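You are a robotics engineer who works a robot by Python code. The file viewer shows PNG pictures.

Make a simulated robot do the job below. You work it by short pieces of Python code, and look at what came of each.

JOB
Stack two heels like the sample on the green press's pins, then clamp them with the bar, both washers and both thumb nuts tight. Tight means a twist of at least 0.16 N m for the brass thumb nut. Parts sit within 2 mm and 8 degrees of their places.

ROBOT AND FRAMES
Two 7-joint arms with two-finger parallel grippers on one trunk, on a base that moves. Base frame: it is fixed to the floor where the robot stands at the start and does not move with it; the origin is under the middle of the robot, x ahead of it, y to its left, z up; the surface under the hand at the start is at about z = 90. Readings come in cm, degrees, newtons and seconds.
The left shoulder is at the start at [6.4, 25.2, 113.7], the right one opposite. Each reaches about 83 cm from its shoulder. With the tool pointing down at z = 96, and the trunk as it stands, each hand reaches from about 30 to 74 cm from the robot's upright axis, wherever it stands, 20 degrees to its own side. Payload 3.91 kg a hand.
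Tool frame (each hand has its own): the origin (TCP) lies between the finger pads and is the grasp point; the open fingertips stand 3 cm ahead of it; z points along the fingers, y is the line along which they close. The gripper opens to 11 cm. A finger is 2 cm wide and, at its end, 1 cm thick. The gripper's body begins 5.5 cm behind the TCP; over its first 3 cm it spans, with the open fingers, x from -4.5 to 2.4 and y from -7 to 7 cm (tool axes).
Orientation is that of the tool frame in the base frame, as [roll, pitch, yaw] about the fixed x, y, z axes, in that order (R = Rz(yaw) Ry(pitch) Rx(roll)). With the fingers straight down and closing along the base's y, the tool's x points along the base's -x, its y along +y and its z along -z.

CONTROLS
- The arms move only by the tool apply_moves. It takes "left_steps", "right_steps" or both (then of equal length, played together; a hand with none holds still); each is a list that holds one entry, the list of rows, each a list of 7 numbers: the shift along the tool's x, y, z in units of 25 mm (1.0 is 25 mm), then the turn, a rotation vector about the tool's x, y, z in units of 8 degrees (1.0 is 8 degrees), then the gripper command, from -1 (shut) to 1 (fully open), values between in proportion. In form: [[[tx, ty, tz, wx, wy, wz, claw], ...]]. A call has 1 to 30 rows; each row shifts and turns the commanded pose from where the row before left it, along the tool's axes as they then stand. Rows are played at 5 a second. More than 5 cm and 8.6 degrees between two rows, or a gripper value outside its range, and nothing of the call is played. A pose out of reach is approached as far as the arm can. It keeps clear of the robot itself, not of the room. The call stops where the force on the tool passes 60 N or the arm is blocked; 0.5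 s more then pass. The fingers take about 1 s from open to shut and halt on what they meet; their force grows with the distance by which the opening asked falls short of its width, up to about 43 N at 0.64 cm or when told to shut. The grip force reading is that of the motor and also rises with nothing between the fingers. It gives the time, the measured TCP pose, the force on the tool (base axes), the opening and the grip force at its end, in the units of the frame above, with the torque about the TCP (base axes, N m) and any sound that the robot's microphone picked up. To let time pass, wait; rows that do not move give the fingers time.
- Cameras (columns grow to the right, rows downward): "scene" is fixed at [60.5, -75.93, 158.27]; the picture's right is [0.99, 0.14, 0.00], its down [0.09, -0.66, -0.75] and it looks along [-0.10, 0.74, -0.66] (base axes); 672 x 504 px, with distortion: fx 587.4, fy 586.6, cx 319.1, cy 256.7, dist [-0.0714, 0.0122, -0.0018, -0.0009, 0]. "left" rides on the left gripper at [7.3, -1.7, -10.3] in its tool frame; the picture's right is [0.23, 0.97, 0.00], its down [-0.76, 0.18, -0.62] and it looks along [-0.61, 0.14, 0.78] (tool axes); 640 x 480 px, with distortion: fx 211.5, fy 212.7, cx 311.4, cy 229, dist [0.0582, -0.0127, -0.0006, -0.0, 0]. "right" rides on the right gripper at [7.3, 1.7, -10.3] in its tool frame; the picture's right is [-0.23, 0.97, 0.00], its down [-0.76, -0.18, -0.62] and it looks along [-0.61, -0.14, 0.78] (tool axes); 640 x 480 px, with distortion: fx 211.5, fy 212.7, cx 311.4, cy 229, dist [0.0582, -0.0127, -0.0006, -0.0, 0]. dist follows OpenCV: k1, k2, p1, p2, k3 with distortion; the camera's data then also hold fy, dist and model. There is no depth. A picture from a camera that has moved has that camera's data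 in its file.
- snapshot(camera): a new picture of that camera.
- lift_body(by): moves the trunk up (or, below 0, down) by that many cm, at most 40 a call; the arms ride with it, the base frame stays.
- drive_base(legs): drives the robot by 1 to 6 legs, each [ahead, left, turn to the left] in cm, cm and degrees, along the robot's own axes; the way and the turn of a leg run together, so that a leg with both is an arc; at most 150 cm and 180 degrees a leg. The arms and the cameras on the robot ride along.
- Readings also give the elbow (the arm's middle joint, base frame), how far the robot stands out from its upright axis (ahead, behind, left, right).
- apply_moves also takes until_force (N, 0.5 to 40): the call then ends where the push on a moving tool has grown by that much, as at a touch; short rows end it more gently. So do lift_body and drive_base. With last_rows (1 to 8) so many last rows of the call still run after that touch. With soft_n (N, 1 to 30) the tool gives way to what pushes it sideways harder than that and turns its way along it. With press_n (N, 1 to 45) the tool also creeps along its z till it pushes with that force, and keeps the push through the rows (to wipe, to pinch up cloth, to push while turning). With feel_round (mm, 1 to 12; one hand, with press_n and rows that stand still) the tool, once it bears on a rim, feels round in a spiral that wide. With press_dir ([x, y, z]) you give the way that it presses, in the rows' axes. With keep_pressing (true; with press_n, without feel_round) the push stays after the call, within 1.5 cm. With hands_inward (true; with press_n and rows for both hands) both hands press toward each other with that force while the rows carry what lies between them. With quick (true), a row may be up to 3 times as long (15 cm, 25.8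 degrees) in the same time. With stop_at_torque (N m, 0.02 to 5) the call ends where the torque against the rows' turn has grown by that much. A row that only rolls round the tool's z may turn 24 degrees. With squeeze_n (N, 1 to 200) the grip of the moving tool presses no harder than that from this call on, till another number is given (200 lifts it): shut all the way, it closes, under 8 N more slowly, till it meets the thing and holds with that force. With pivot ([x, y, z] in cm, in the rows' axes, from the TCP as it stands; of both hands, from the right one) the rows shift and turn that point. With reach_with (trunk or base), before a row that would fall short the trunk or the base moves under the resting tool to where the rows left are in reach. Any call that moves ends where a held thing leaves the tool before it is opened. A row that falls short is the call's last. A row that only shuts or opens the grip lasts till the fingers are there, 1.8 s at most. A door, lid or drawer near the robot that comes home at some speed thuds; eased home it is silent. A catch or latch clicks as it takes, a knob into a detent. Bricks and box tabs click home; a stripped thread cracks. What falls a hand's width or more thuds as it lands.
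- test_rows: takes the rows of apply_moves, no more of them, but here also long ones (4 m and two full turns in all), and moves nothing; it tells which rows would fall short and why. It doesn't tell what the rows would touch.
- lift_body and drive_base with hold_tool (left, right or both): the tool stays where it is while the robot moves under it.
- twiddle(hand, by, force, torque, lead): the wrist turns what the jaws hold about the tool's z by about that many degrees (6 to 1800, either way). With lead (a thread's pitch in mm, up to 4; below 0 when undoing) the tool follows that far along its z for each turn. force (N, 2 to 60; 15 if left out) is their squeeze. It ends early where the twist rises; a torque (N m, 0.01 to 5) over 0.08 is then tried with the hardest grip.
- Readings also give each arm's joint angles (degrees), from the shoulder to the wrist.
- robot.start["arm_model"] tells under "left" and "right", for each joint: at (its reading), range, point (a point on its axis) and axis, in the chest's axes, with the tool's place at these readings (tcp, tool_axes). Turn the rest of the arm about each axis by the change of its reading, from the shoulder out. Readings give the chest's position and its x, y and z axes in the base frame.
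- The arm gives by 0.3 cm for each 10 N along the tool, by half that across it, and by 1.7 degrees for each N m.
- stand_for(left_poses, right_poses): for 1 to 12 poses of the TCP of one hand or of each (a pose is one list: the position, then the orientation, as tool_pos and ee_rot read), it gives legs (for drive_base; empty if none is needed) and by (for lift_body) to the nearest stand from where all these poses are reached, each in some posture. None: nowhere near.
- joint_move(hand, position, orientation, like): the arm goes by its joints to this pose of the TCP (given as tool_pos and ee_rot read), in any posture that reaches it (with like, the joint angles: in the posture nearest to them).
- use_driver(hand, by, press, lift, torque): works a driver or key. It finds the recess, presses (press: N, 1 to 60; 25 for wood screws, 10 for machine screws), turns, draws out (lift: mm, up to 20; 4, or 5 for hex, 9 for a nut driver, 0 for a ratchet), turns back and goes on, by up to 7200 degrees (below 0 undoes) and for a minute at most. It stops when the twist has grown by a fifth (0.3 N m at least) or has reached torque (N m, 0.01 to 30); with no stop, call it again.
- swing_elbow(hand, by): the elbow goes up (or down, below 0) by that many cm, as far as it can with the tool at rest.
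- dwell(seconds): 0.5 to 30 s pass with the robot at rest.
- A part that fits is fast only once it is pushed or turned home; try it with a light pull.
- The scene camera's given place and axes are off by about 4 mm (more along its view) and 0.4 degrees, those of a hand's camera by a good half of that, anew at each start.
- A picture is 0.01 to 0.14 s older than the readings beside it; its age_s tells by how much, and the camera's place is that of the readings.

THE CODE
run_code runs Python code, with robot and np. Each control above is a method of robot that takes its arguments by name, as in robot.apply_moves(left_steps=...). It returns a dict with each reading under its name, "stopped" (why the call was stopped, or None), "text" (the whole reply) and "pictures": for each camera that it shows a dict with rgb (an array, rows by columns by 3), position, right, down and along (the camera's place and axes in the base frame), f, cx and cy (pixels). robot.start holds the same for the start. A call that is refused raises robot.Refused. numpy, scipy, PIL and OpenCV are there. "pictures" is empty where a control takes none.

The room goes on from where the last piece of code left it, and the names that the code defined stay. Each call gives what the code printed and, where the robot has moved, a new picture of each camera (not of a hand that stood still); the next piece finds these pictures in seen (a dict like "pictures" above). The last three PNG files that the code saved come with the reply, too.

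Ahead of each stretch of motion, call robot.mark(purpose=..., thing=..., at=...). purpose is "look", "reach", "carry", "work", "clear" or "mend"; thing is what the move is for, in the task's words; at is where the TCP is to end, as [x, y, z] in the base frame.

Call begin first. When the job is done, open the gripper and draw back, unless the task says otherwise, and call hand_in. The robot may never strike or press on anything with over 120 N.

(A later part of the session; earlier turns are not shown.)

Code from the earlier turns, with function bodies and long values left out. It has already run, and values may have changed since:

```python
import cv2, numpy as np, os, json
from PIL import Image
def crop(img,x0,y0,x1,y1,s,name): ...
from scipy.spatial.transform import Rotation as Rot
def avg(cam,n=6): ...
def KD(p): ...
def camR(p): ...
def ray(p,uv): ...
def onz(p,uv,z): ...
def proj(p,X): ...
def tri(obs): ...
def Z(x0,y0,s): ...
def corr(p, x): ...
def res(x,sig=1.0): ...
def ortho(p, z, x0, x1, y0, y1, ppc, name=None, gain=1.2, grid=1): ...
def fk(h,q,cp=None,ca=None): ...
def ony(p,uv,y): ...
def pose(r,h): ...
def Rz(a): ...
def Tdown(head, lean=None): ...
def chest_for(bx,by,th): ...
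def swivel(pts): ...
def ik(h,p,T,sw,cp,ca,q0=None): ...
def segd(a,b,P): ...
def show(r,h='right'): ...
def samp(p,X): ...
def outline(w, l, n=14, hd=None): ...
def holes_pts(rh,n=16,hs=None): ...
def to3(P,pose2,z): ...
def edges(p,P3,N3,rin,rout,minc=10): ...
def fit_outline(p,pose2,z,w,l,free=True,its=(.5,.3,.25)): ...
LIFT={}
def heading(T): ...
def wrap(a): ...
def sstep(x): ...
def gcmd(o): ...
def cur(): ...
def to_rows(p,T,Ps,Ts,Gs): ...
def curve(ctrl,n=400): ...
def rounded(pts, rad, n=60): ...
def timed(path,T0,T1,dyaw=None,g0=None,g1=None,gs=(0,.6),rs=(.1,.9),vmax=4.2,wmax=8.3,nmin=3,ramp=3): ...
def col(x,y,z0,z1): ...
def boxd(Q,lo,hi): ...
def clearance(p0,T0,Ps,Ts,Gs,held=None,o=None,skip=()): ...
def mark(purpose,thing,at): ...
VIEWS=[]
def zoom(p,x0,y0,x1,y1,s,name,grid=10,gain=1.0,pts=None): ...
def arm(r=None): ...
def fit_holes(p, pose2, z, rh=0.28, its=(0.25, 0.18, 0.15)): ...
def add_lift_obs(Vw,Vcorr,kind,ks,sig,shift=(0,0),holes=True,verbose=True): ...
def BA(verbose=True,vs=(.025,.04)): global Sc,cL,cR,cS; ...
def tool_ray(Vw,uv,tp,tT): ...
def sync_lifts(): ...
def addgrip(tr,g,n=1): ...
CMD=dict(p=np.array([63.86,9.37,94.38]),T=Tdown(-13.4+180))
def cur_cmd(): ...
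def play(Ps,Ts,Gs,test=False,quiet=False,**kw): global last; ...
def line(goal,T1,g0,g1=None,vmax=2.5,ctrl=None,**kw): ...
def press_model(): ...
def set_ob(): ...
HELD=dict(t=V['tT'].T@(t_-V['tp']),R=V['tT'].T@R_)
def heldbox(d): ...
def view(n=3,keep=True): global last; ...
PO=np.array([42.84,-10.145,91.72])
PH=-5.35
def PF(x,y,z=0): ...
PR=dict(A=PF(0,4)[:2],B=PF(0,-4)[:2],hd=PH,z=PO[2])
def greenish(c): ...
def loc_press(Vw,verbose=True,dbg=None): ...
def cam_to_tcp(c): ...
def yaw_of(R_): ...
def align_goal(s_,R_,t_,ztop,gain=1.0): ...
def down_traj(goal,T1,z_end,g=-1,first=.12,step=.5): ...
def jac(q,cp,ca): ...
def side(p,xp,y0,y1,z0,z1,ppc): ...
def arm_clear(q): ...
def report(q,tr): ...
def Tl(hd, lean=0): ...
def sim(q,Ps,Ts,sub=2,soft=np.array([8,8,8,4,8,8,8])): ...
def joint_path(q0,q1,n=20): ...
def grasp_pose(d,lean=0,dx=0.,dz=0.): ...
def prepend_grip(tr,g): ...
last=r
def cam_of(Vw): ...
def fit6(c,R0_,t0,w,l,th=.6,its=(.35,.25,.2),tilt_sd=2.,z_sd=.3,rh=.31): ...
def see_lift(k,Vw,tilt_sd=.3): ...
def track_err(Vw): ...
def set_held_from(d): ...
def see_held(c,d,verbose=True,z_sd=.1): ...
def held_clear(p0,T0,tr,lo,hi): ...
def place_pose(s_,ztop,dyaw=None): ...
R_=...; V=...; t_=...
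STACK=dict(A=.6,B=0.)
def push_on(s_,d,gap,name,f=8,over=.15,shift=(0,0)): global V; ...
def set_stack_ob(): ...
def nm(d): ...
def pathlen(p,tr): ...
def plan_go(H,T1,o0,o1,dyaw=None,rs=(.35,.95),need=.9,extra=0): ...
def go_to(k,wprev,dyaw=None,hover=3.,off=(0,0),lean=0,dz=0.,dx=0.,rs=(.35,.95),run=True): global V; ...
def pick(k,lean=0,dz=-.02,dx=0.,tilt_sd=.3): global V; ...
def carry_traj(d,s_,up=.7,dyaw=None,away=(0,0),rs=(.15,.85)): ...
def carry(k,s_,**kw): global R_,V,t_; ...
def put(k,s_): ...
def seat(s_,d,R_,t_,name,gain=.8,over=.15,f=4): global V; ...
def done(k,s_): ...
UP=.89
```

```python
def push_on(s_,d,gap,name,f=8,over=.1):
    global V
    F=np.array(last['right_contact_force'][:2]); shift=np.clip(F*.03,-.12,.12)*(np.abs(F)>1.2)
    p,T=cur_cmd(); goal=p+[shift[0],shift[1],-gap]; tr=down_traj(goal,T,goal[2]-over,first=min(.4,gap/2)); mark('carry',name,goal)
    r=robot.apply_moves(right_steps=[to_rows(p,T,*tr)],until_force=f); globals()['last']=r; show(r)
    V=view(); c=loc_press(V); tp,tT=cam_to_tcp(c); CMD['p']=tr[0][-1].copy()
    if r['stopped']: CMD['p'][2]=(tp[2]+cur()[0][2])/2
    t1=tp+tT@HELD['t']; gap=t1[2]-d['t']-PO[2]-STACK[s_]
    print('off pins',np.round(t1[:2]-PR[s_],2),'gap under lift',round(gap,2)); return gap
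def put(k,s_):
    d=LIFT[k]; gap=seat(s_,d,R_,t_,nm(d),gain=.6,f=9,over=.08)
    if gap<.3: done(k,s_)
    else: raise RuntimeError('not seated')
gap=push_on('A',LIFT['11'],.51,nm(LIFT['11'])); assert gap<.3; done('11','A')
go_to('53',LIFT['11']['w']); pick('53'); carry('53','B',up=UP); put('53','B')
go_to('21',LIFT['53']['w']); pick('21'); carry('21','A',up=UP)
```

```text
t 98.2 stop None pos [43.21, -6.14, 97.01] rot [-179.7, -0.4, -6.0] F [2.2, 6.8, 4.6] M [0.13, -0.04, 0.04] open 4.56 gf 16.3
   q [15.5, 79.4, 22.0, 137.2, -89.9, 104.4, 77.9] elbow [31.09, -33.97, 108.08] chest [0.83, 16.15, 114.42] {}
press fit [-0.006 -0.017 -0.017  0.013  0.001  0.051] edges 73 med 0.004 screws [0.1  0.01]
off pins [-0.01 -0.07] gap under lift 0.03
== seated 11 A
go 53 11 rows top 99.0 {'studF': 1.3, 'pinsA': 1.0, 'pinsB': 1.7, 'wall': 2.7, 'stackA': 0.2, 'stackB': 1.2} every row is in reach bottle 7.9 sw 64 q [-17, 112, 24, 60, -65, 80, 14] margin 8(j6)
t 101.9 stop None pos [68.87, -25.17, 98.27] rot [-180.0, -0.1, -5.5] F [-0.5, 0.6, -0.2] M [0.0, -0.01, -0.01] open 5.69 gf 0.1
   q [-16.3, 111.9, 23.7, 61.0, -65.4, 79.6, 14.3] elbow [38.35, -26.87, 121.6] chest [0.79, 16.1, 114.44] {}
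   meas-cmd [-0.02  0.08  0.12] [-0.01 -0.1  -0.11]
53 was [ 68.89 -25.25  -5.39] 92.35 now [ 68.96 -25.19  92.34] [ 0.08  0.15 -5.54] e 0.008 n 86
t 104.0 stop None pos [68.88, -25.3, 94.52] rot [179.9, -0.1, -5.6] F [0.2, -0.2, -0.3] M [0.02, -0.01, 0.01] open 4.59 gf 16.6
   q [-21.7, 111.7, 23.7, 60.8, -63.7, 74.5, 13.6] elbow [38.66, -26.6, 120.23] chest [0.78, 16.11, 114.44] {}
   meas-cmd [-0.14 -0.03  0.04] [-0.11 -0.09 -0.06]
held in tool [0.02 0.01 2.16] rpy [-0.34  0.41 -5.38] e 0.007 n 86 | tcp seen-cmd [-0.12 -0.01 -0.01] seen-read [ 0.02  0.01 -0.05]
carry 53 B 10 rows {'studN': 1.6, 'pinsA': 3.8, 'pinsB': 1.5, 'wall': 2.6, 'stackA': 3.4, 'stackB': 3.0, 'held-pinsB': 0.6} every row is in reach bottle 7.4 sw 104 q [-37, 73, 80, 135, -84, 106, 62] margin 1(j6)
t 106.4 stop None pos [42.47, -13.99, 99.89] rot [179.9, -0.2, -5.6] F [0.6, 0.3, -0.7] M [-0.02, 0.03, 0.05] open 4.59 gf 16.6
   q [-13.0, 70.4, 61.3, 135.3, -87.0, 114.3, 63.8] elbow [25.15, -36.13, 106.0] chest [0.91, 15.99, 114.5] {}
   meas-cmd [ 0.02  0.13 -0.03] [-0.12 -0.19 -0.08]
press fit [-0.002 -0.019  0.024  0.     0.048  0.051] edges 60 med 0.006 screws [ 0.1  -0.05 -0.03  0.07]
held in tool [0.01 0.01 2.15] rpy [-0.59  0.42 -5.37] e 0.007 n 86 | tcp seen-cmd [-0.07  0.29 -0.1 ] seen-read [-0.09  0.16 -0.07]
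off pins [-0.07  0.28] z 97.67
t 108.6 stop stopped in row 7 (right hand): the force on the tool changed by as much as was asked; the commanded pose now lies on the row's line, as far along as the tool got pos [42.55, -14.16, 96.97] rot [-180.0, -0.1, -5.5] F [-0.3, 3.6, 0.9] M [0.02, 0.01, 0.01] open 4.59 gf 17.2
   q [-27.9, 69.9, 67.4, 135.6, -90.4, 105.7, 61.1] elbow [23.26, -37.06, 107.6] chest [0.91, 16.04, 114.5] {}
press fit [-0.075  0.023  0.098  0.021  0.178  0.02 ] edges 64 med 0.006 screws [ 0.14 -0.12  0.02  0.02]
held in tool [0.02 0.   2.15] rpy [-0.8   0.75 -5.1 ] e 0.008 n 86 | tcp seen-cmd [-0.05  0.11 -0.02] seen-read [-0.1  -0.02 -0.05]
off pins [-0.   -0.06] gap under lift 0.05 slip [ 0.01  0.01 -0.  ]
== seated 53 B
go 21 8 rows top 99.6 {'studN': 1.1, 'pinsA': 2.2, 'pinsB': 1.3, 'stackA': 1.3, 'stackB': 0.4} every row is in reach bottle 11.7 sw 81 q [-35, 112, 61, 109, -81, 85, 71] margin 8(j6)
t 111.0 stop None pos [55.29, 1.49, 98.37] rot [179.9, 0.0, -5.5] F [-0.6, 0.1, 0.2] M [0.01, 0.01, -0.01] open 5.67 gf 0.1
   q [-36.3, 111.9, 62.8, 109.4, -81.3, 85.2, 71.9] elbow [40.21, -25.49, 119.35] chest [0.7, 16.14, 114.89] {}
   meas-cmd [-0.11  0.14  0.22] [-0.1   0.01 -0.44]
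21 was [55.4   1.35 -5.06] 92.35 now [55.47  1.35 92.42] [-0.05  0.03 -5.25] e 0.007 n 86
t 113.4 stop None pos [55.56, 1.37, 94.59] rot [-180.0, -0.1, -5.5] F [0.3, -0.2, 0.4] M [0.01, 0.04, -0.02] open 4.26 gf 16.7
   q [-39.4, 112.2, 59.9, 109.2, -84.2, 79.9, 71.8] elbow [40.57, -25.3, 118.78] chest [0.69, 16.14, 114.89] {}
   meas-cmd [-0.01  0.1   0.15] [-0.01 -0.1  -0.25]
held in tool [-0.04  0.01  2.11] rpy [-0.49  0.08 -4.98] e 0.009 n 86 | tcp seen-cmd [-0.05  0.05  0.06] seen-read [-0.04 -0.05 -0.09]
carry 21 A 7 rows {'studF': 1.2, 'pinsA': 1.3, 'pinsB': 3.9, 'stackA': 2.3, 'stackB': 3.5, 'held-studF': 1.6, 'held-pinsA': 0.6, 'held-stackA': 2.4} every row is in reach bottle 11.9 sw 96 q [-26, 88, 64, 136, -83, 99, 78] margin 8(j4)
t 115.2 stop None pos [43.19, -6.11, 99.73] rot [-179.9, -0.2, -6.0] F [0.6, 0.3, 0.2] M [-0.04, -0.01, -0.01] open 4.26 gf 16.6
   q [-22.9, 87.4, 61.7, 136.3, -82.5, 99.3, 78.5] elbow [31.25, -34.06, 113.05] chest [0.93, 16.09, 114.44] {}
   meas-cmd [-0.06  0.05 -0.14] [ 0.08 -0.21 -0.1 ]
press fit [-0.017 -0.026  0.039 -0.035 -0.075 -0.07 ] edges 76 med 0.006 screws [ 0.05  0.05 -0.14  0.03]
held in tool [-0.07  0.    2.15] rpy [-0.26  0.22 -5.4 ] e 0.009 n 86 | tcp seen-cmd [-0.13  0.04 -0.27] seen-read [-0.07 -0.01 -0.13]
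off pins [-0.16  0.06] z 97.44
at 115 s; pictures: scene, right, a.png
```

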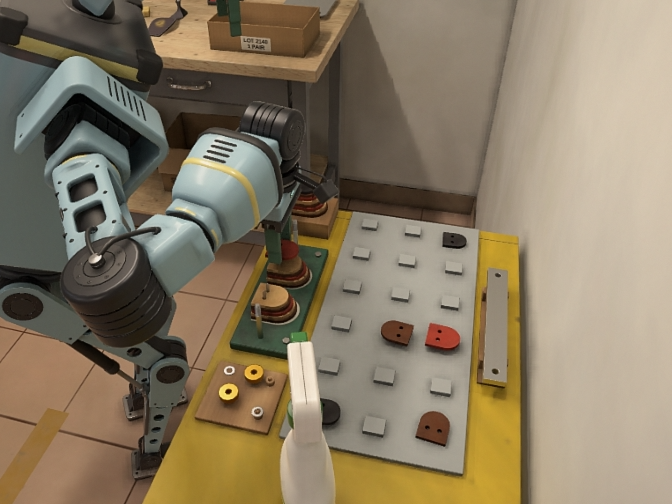

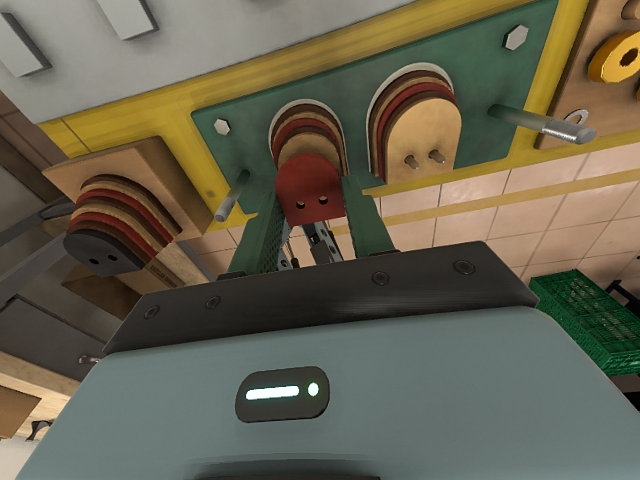

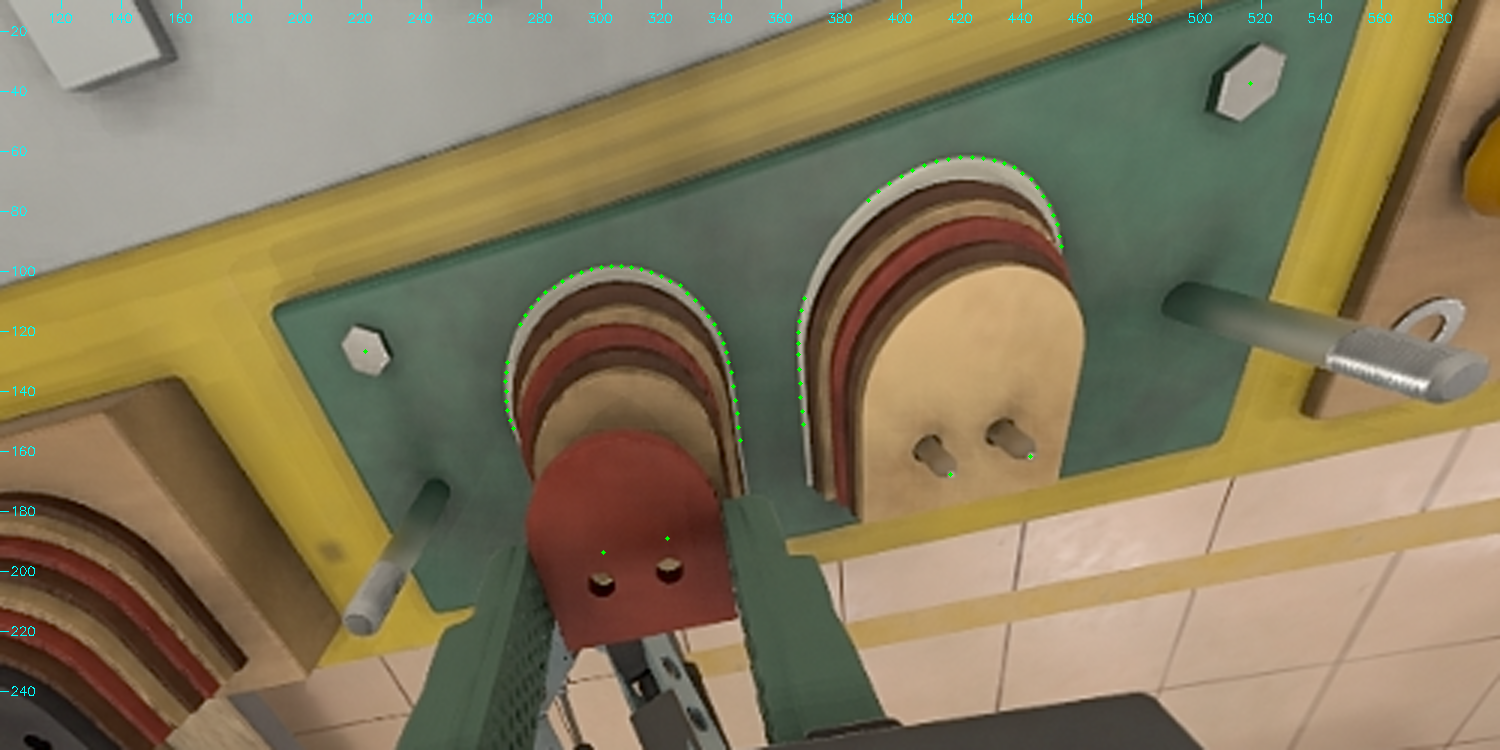

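```python
put('21','A'); go_to('43',LIFT['21']['w']); pick('43'); carry('43','B',up=UP); put('43','B')
d=LIFT['42']; print(d['pose'],LIFT['63']['pose'],LIFT['63']['z'],LIFT['13']['pose'],LIFT['13']['z'])
for dy in(-186,174):
    tr=go_to('42',LIFT['43']['w'],dyaw=wrap(d['pose'][2]-PH-dy)+dy,run=False,rs=(.25,.98))
```

```text
t 116.7 stop None pos [43.4, -6.27, 97.6] rot [-179.9, -0.1, -6.0] F [-0.5, -0.2, 1.0] M [-0.04, -0.04, 0.01] open 4.26 gf 16.9
   q [-24.6, 86.6, 59.1, 136.5, -85.9, 96.7, 77.6] elbow [30.78, -34.16, 112.97] chest [0.93, 16.09, 114.44] {}
press fit [ 0.128 -0.157  0.038 -0.042 -0.1   -0.095] edges 75 med 0.006 screws [ 0.04 -0.01 -0.15 -0.  ]
held in tool [-0.07  0.    2.16] rpy [-0.93  0.91 -6.12] e 0.013 n 86 | tcp seen-cmd [-0.03 -0.04  0.03] seen-read [-0.08  0.04 -0.1 ]
off pins [ 0.04 -0.06] gap under lift 0.03 slip [-0.    0.   -0.01]
== seated 21 A
go 43 10 rows top 99.7 {'studF': 1.4, 'pinsA': 1.4, 'pinsB': 2.7, 'wall': 3.2, 'stackA': 0.4, 'stackB': 2.0} every row is in reach bottle 11.4 sw 79 q [-35, 110, 56, 69, -79, 86, 32] margin 9(j4)
t 119.6 stop None pos [69.03, -16.57, 98.21] rot [180.0, -0.2, -9.0] F [0.0, -0.8, 0.1] M [-0.01, 0.06, -0.01] open 5.35 gf 0.1
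   q [-34.0, 110.3, 54.9, 69.2, -78.4, 86.2, 32.7] elbow [39.7, -26.3, 118.32] chest [0.94, 16.17, 114.16] {}
   meas-cmd [-0.13  0.07  0.06] [-0.03 -0.2  -0.27]
43 was [ 69.16 -16.64  -8.73] 92.35 now [ 69.17 -16.56  92.44] [-0.01  0.1  -9.15] e 0.008 n 86
t 121.8 stop None pos [69.4, -16.67, 94.34] rot [179.8, 0.1, -9.3] F [-0.2, 0.5, -0.5] M [-0.01, 0.04, 0.0] open 4.26 gf 17.1
   q [-42.2, 110.2, 58.4, 68.3, -79.1, 82.0, 32.9] elbow [40.04, -25.96, 117.51] chest [0.76, 16.04, 114.59] {}
   meas-cmd [ 0.12 -0.05 -0.19] [-0.18  0.13 -0.15]
held in tool [-0.12  0.01  2.12] rpy [ 0.14  0.3  -9.36] e 0.007 n 86 | tcp seen-cmd [ 0.05  0.02 -0.15] seen-read [-0.07  0.07  0.04]
carry 43 B 10 rows {'studN': 1.9, 'pinsA': 3.9, 'pinsB': 1.3, 'wall': 3.1, 'stackA': 3.2, 'stackB': 2.4, 'held-pinsB': 0.6, 'held-stackB': 2.4} every row is in reach bottle 10.9 sw 104 q [-35, 73, 78, 135, -85, 107, 62] margin 8(j6)
t 124.3 stop None pos [42.31, -14.37, 99.83] rot [179.8, -0.1, -5.6] F [-0.8, 0.0, -0.3] M [0.0, 0.01, -0.02] open 4.26 gf 16.4
   q [-25.0, 71.1, 70.6, 135.4, -86.0, 110.4, 62.5] elbow [23.9, -36.58, 107.67] chest [0.77, 16.04, 114.58] {}
   meas-cmd [-0.27 -0.24 -0.05] [-0.21 -0.08 -0.19]
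press fit [0.04  0.018 0.091 0.004 0.046 0.053] edges 59 med 0.006 screws [ 0.09 -0.09 -0.04  0.05]
held in tool [-0.12  0.    2.12] rpy [ 0.03  0.42 -5.4 ] e 0.008 n 86 | tcp seen-cmd [-0.39 -0.15 -0.14] seen-read [-0.12  0.09 -0.09]
off pins [-0.39 -0.16] z 97.62
t 125.8 stop None pos [42.69, -14.11, 97.57] rot [179.8, -0.3, -5.6] F [0.2, -1.2, 7.2] M [0.02, 0.05, 0.02] open 4.26 gf 16.4
   q [-26.3, 70.6, 66.9, 135.2, -89.8, 106.7, 61.6] elbow [23.86, -36.82, 107.54] chest [0.71, 16.06, 114.59] {}
press fit [-0.032  0.005 -0.014  0.012  0.051 -0.006] edges 62 med 0.006 screws [ 0.08 -0.06 -0.08  0.04]
held in tool [-0.12  0.01  2.12] rpy [-0.08  0.75 -5.79] e 0.013 n 86 | tcp seen-cmd [-0.15 -0.03  0.12] seen-read [-0.03  0.04 -0.05]
off pins [0.09 0.06] gap under lift 0.08 slip [ 0. -0. -0.]
== seated 43 B
[ 63.35096087 -16.69704261 166.88509251] [ 68.59947337 -32.40129469  77.96481583] 91.41000048697539 [71.79840738  7.38083552 -1.57168253] 91.48745460833206
go 42 27 rows top 99.0 {'studN': 1.4, 'pinsA': 2.6, 'pinsB': 1.6, 'stackA': 1.9, 'stackB': 0.3} right hand would fall short: row 19, 25, 26 (row 19: joint 7 at its end (1 is at the shoulder); short by 0.4 cm and 7.0 degrees; another posture of the arm reaches the last pose; with reach_with the robot looks for a place from which the rows are in reach) bottle 10.4 sw 87 q [-32, 99, 59, 87, -85, 91, 225] margin -53(j7)
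go 42 25 rows top 99.0 {'studN': 1.4, 'pinsA': 2.6, 'pinsB': 1.6, 'stackA': 1.9, 'stackB': 0.3} every row is in reach bottle 10.4 sw 87 q [-32, 99, 59, 87, -85, 91, -135] margin 8(j6)
at 126 s; pictures: scene, right, a.png
```

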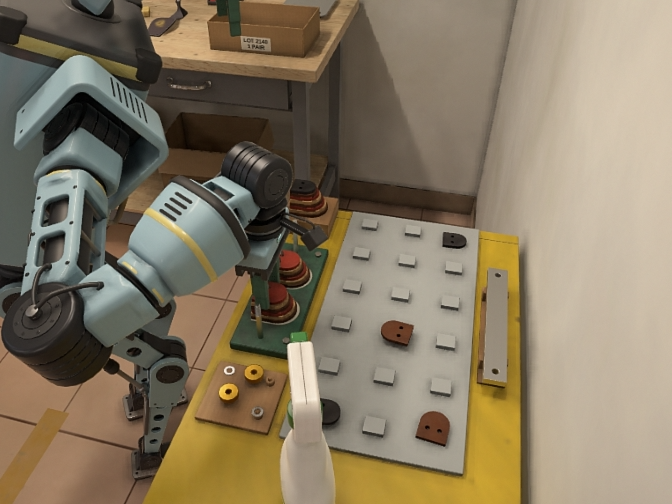

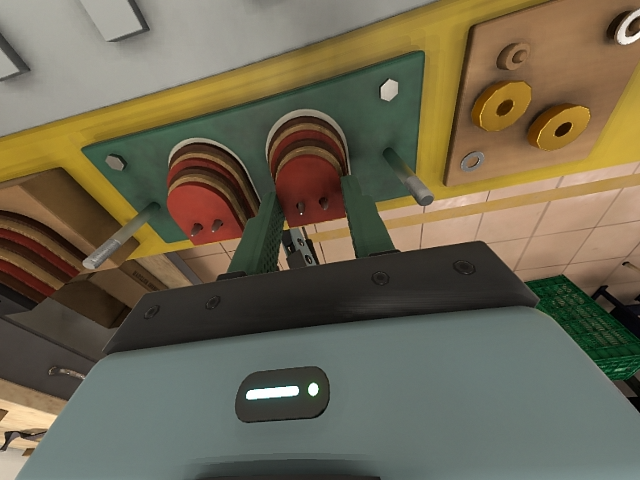

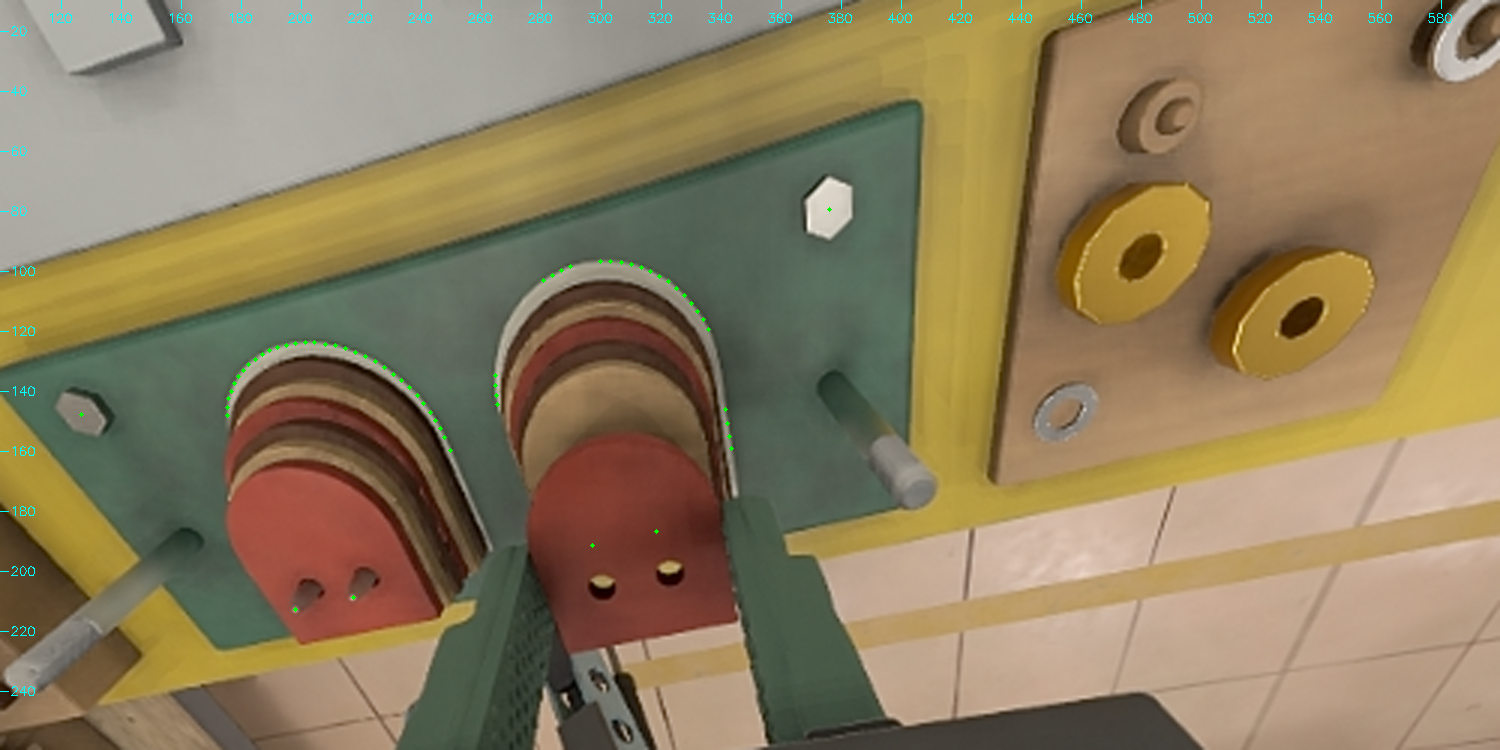

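```python
go_to('42',LIFT['43']['w'],dyaw=wrap(d['pose'][2]-PH-174)+174,rs=(.25,.98)); pick('42'); carry('42','A',up=UP,dyaw=-172,rs=(.08,.88))
```

```text
go 42 25 rows top 99.0 {'studN': 1.4, 'pinsA': 2.6, 'pinsB': 1.6, 'stackA': 1.9, 'stackB': 0.3} every row is in reach bottle 10.4 sw 87 q [-32, 99, 59, 87, -85, 91, -135] margin 8(j6)
t 132.1 stop None pos [63.13, -17.0, 98.09] rot [179.7, 0.0, 166.7] F [-0.1, -0.4, -0.1] M [-0.03, -0.01, 0.03] open 5.37 gf 0.0
   q [-27.2, 98.9, 54.8, 87.5, -84.6, 90.5, -134.2] elbow [35.66, -30.99, 116.73] chest [0.92, 16.14, 114.47] {}
   meas-cmd [-0.22 -0.3  -0.06] [ 0.29 -0.07 -0.19]
42 was [ 63.35 -16.7  166.89] 92.35 now [ 63.3  -16.7   92.43] [-5.0000e-02  1.7000e-01  1.6806e+02] e 0.007 n 86
t 134.2 stop None pos [63.24, -16.9, 94.56] rot [179.7, 0.0, 167.8] F [0.1, 0.0, 0.9] M [0.02, -0.02, 0.01] open 3.95 gf 16.9
   q [-30.3, 99.2, 51.9, 87.3, -84.5, 84.5, -135.6] elbow [35.92, -30.77, 116.1] chest [0.92, 16.14, 114.47] {}
   meas-cmd [-0.2  -0.32 -0.04] [ 0.29 -0.06 -0.26]
held in tool [0.07 0.01 2.11] rpy [ -0.26   0.37 167.34] e 0.008 n 86 | tcp seen-cmd [-0.18 -0.22 -0.08] seen-read [ 0.02  0.1  -0.05]
carry 42 A 25 rows {'studF': 2.1, 'pinsA': 1.2, 'pinsB': 3.8, 'stackA': 1.7, 'stackB': 3.3, 'held-pinsA': 0.6, 'held-stackA': 1.8} every row is in reach bottle 10.4 sw 97 q [-19, 87, 59, 136, -82, 100, 78] margin 8(j4)
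t 139.6 stop None pos [42.95, -5.99, 99.9] rot [179.8, 0.1, -4.9] F [0.7, -0.1, 0.1] M [-0.02, 0.0, 0.03] open 3.95 gf 16.5
   q [-11.6, 87.3, 50.1, 136.5, -82.6, 100.0, 78.0] elbow [31.44, -34.25, 113.3] chest [0.83, 16.12, 114.73] {}
   meas-cmd [-0.19  0.16  0.03] [-0.19  0.12 -0.01]
press fit [ 0.051 -0.064  0.099 -0.032 -0.096 -0.038] edges 74 med 0.006 screws [ 0.02  0.06 -0.14  0.02]
held in tool [0.08 0.01 2.11] rpy [-0.75  0.34 -5.38] e 0.008 n 86 | tcp seen-cmd [-0.22  0.07 -0.06] seen-read [-0.03 -0.08 -0.1 ]
off pins [-0.23  0.06] z 97.69
at 140 s; pictures: scene, right, a.png
```

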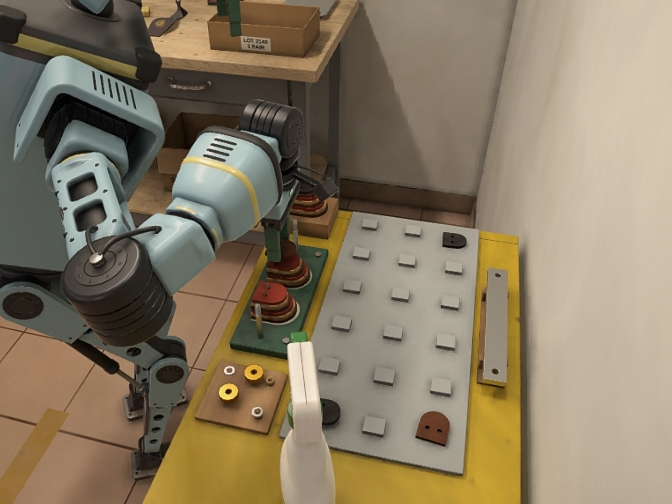

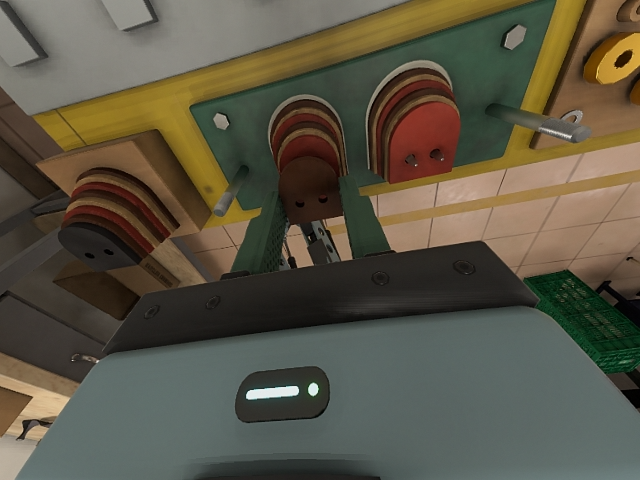

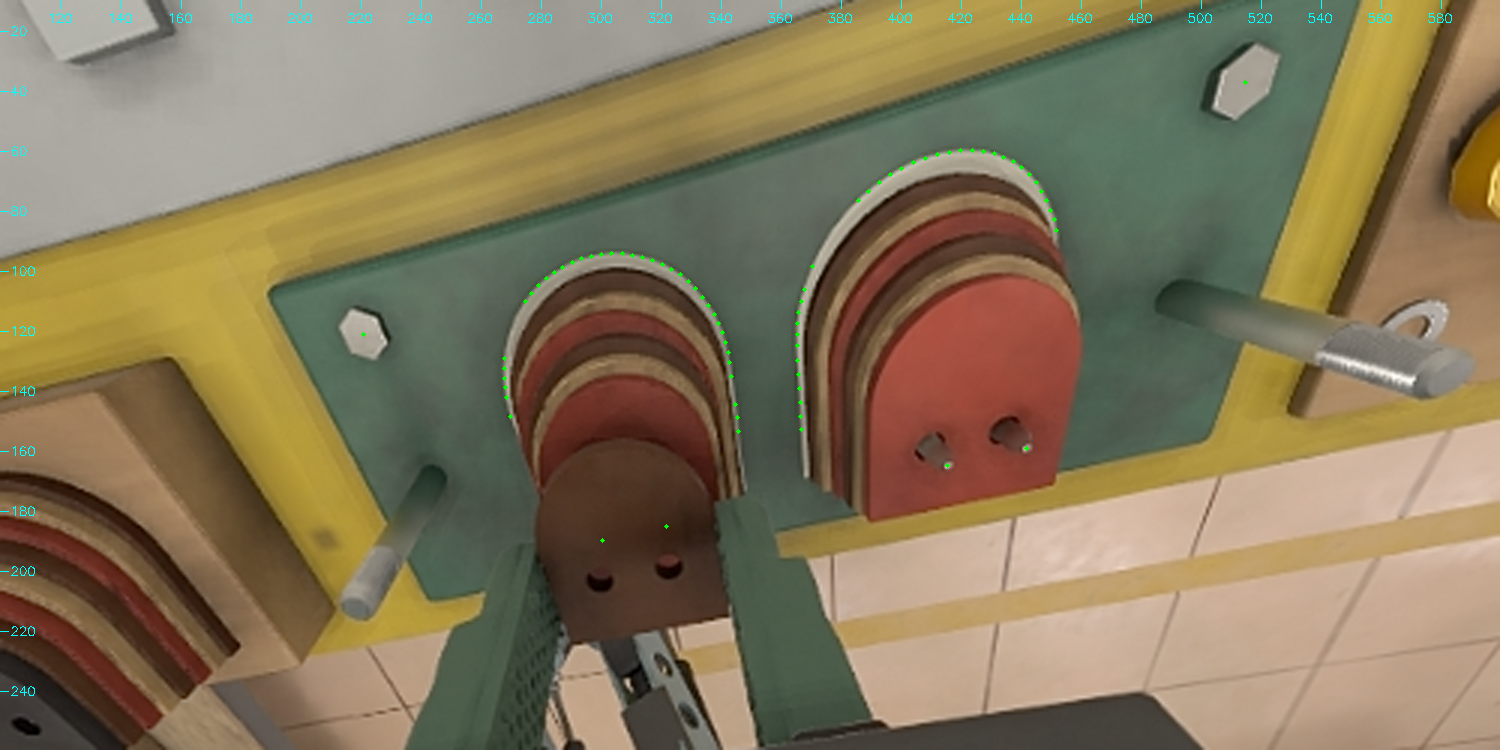

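```python
put('42','A')
LIFT['63']['z']=91.55; d=LIFT['63']
tr=go_to('63',LIFT['42']['w'],run=False,rs=(.25,.95),dz=.08)
qh=sim(last['right_joint angles'],tr[0],tr[1])[-1]; g,T1=grasp_pose(d,dz=.08)
print('descent',report(qh,(np.linspace(tr[0][-1],g,4),[T1]*4))[0])
```

```text
t 141.1 stop None pos [43.15, -6.25, 98.22] rot [179.9, -0.4, -4.9] F [0.4, -1.0, 9.0] M [0.01, 0.03, 0.03] open 3.95 gf 17.1
   q [-12.9, 86.3, 48.1, 136.9, -86.1, 97.9, 77.2] elbow [30.84, -34.3, 112.78] chest [0.78, 16.13, 114.74] {}
press fit [-0.037 -0.046  0.119 -0.051 -0.112 -0.062] edges 74 med 0.006 screws [ 0.1   0.   -0.14 -0.01]
held in tool [0.12 0.01 2.04] rpy [-0.23 -0.28 -5.07] e 0.011 n 86 | tcp seen-cmd [-0.17  0.02  0.11] seen-read [-0.04  0.08 -0.14]
off pins [-0.02 -0.03] gap under lift 0.05 slip [ 0.04 -0.    0.07]
== seated 42 A
go 63 15 rows top 100.6 {'studF': 1.5, 'pinsA': 1.0, 'pinsB': 2.8, 'stackA': 0.3, 'stackB': 1.9} every row is in reach bottle 3.0 sw 73 q [-31, 106, 44, 48, -74, 85, -80] margin 9(j4)
descent bottle 2.9 sw 69 q [-36, 106, 44, 48, -71, 80, -81] margin 30(j6)
at 141 s; pictures: scene, right
```

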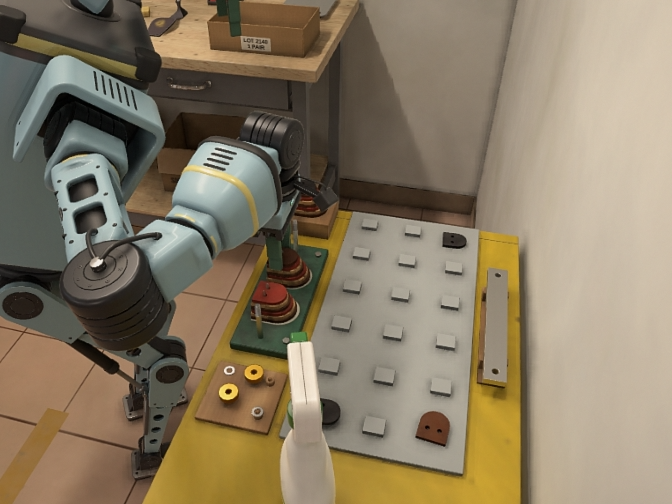

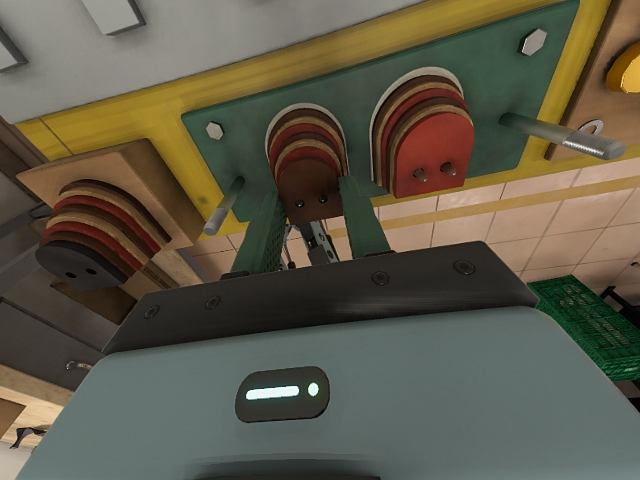

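```python
cands=[W for W in VIEWS if abs(W['tp'][1]+31)<3.5 and W['tp'][0]>58]
ims=[ortho(cam_of(W),90.62,46,64,-54,-36,36) for W in cands[:2]]
Image.fromarray(np.hstack(ims)).save('a.png')
Image.fromarray(np.hstack([side(cam_of(W),56.6,-54,-34,88,112,28) for W in cands[:2]])).save('b.png')
```

```text
at 141 s; pictures: a.png, b.png
```

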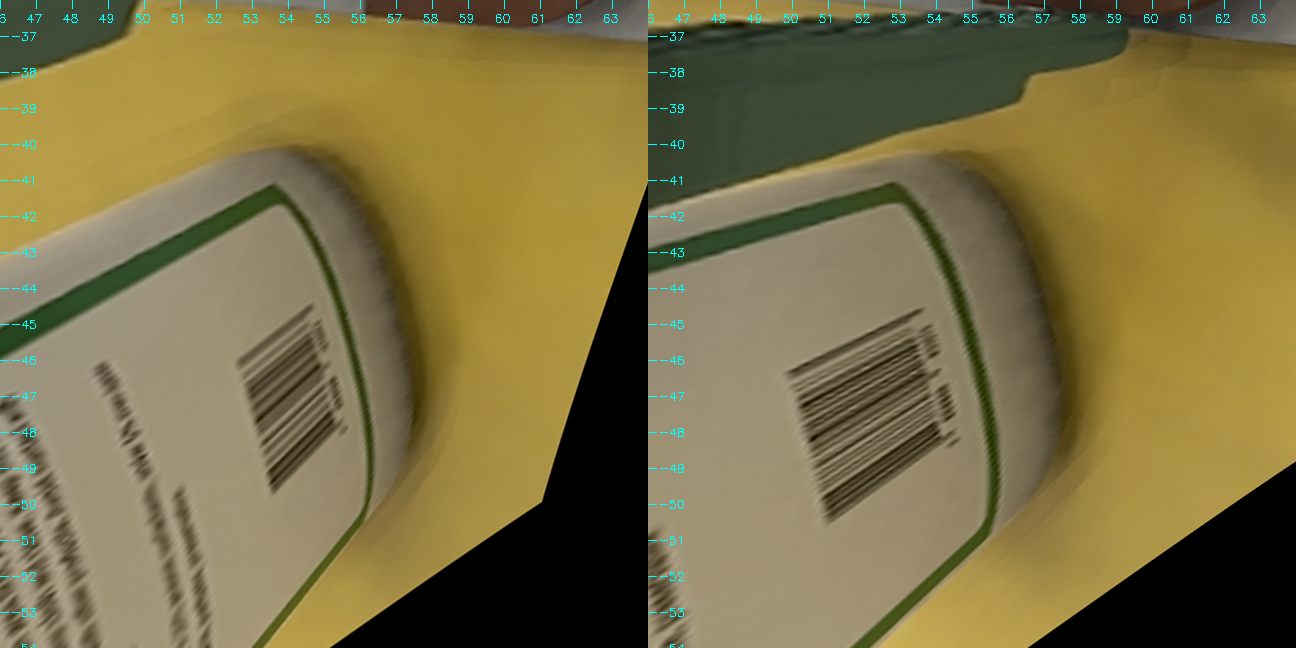

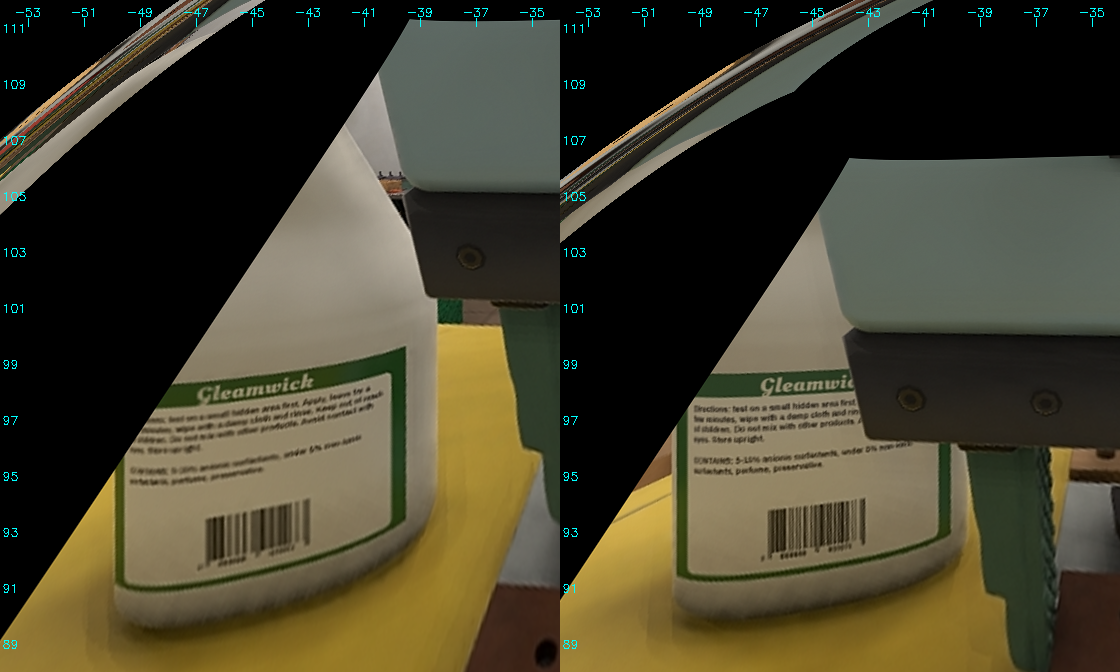

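```python
go_to('63',LIFT['42']['w'],rs=(.25,.95),dz=.08); print(arm_clear(last['right_joint angles']))
S4=avg('scene',2); zoom(S4,200,200,520,480,4,'b.png',grid=20)
pick('63',dz=.06); 
```

```text
go 63 15 rows top 100.6 {'studF': 1.5, 'pinsA': 1.0, 'pinsB': 2.8, 'stackA': 0.3, 'stackB': 1.9} every row is in reach bottle 3.0 sw 73 q [-31, 106, 44, 48, -74, 85, -80] margin 9(j4)
t 145.4 stop None pos [68.65, -32.51, 97.39] rot [179.9, -0.1, 78.0] F [-0.2, -0.6, 0.0] M [-0.02, 0.02, -0.01] open 5.03 gf 0.0
   q [-30.1, 106.1, 42.9, 48.0, -73.4, 84.9, -80.5] elbow [37.94, -28.47, 118.25] chest [0.84, 16.13, 114.7] {}
   meas-cmd [ 0.05 -0.11 -0.04] [ 0.08 -0.12  0.04]
(np.float64(2.901532353084593), np.float64(72.9534930515296), array([ 38.07807631, -28.26488919, 118.11295316]))
63 was [ 68.6  -32.4   77.96] 91.55 now [ 68.6  -32.31  91.58] [-7.000e-02  1.900e-01  7.811e+01] e 0.007 n 86
t 147.5 stop None pos [68.34, -32.33, 93.79] rot [-180.0, 0.0, 77.9] F [0.2, 0.0, -1.0] M [-0.04, 0.03, -0.03] open 3.94 gf 16.6
   q [-34.4, 105.7, 41.6, 49.4, -70.8, 79.9, -80.1] elbow [38.28, -28.49, 117.15] chest [0.82, 16.12, 114.7] {}
   meas-cmd [-0.27 -0.07 -0.08] [ 0.    0.   -0.21]
held in tool [0.22 0.01 2.2 ] rpy [-3.800e-01  5.000e-02  7.656e+01] e 0.007 n 86 | tcp seen-cmd [-0.24 -0.01 -0.07] seen-read [0.03 0.06 0.02]
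at 148 s; pictures: scene, right, b.png
```

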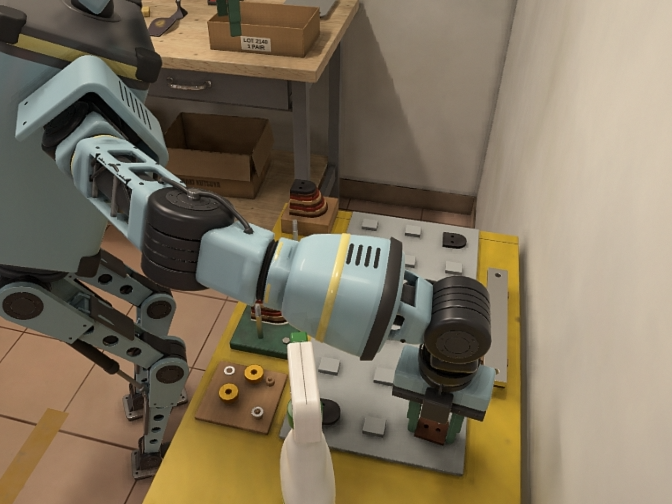

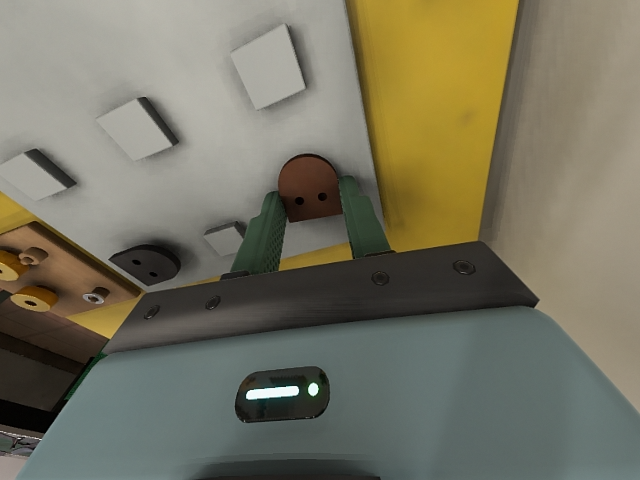

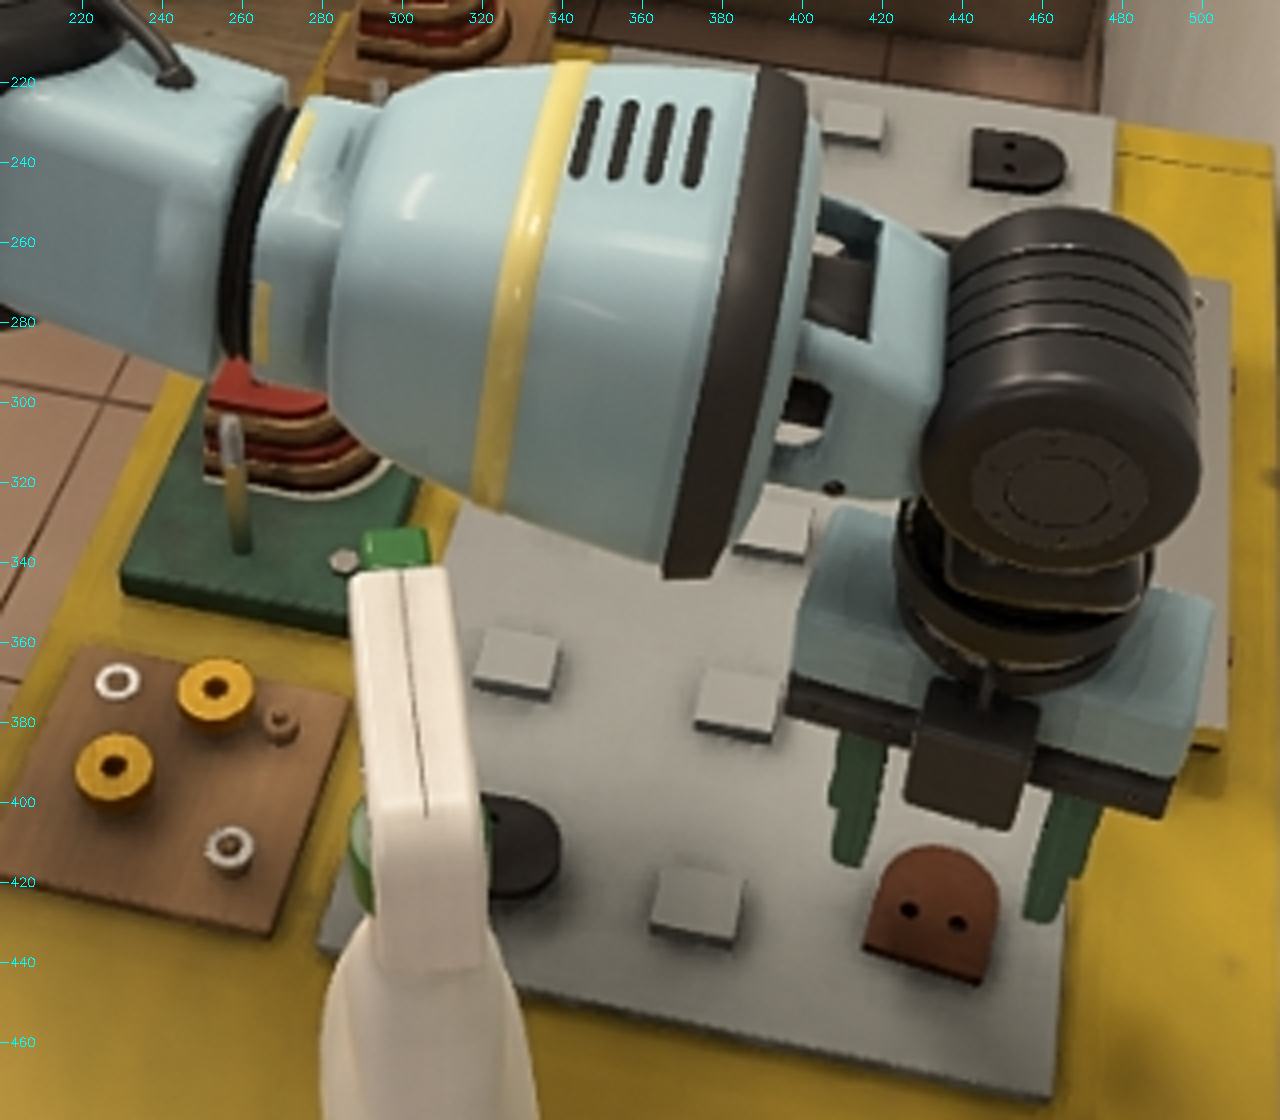

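```python
carry('63','B',up=UP,away=(0,12),rs=(.1,.88)); put('63','B')
# black lifts: measure in earlier views
for W in VIEWS:
    c=cam_of(W)
    for k in('13','61'):
        dd=LIFT[k]; X_=np.r_[dd['pose'][:2],dd['z']]; uv=proj(c,X_); dist=np.linalg.norm(X_-c['position']); al=(X_-c['position'])@np.array(c['along'])
        if 40<uv[0]<600 and 30<uv[1]<225 and dist<24 and al>8:
            R6,t6,e,E=fit6(c,Rz(dd['pose'][2]),X_+[0,0,.14],dd['w'],dd['l'],.7,tilt_sd=4,z_sd=.3); print(k,np.round(W['tp']),np.round(uv),np.round(t6,2),np.round(Rot.from_matrix(R6).as_euler('xyz',degrees=True),1),round(e,3))
```

```text
carry 63 B 15 rows {'studN': 2.0, 'pinsB': 1.2, 'stackA': 3.3, 'stackB': 1.8, 'held-pinsB': 0.6, 'held-stackB': 1.8} every row is in reach bottle 3.1 sw 104 q [-36, 72, 79, 135, -85, 106, 61] margin 7(j6)
t 150.9 stop None pos [42.11, -13.98, 99.85] rot [179.9, 0.0, -4.1] F [-1.2, -0.3, 0.5] M [0.02, 0.01, 0.0] open 3.94 gf 16.9
   q [-23.5, 71.2, 68.5, 135.7, -86.4, 110.5, 61.7] elbow [24.02, -36.88, 108.02] chest [0.71, 16.09, 115.06] {}
   meas-cmd [-0.14  0.12 -0.11] [-0.1   0.01 -0.03]
press fit [ 0.072  0.053 -0.04   0.003  0.047  0.009] edges 59 med 0.004 screws [ 0.07 -0.07 -0.03  0.03]
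held in tool [0.23 0.02 2.18] rpy [-0.08  0.05 -5.7 ] e 0.008 n 86 | tcp seen-cmd [-0.19  0.1  -0.15] seen-read [-0.05 -0.02 -0.04]
off pins [-0.18  0.09] z 97.63
t 152.3 stop None pos [42.42, -14.25, 98.13] rot [179.8, -0.1, -4.0] F [-0.5, -0.6, 9.7] M [-0.05, -0.02, 0.02] open 3.94 gf 16.3
   q [-24.5, 70.2, 65.9, 135.7, -89.5, 108.1, 60.3] elbow [23.67, -36.77, 107.61] chest [0.73, 16.09, 115.0] {}
press fit [-0.02   0.016  0.038  0.008  0.076  0.033] edges 62 med 0.006 screws [ 0.13 -0.05 -0.03  0.05]
held in tool [0.24 0.02 2.16] rpy [ 0.12 -0.08 -5.01] e 0.009 n 86 | tcp seen-cmd [-0.08  0.06  0.04] seen-read [-0.15  0.16 -0.02]
off pins [ 0.04 -0.01] gap under lift 0.01 slip [ 0.01 -0.    0.02]
== seated 63 B
13 [64.  9. 94.] [273.  42.] [71.82  7.39 91.67] [-2.9 -0.7 -2.5] 0.004
61 [ 61. -29. 100.] [352. 187.] [ 53.83 -31.92  92.37] [-0.   0.1 -2. ] 0.014
61 [ 53. -16.  98.] [561.  85.] [ 53.76 -31.89  92.6 ] [ 0.4  0.1 -3. ] 0.004
13 [63.  1. 98.] [175.  60.] [71.81  7.33 91.68] [-0.7  0.2 -2.4] 0.004
13 [63.  1. 95.] [134.  61.] [71.81  7.27 91.65] [-0.6 -0.2 -2.6] 0.004
61 [ 60. -25.  98.] [408. 217.] [ 53.53 -32.03  92.01] [-3.   0.8 -4.8] 0.01
at 152 s; pictures: scene, right, a.png
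```

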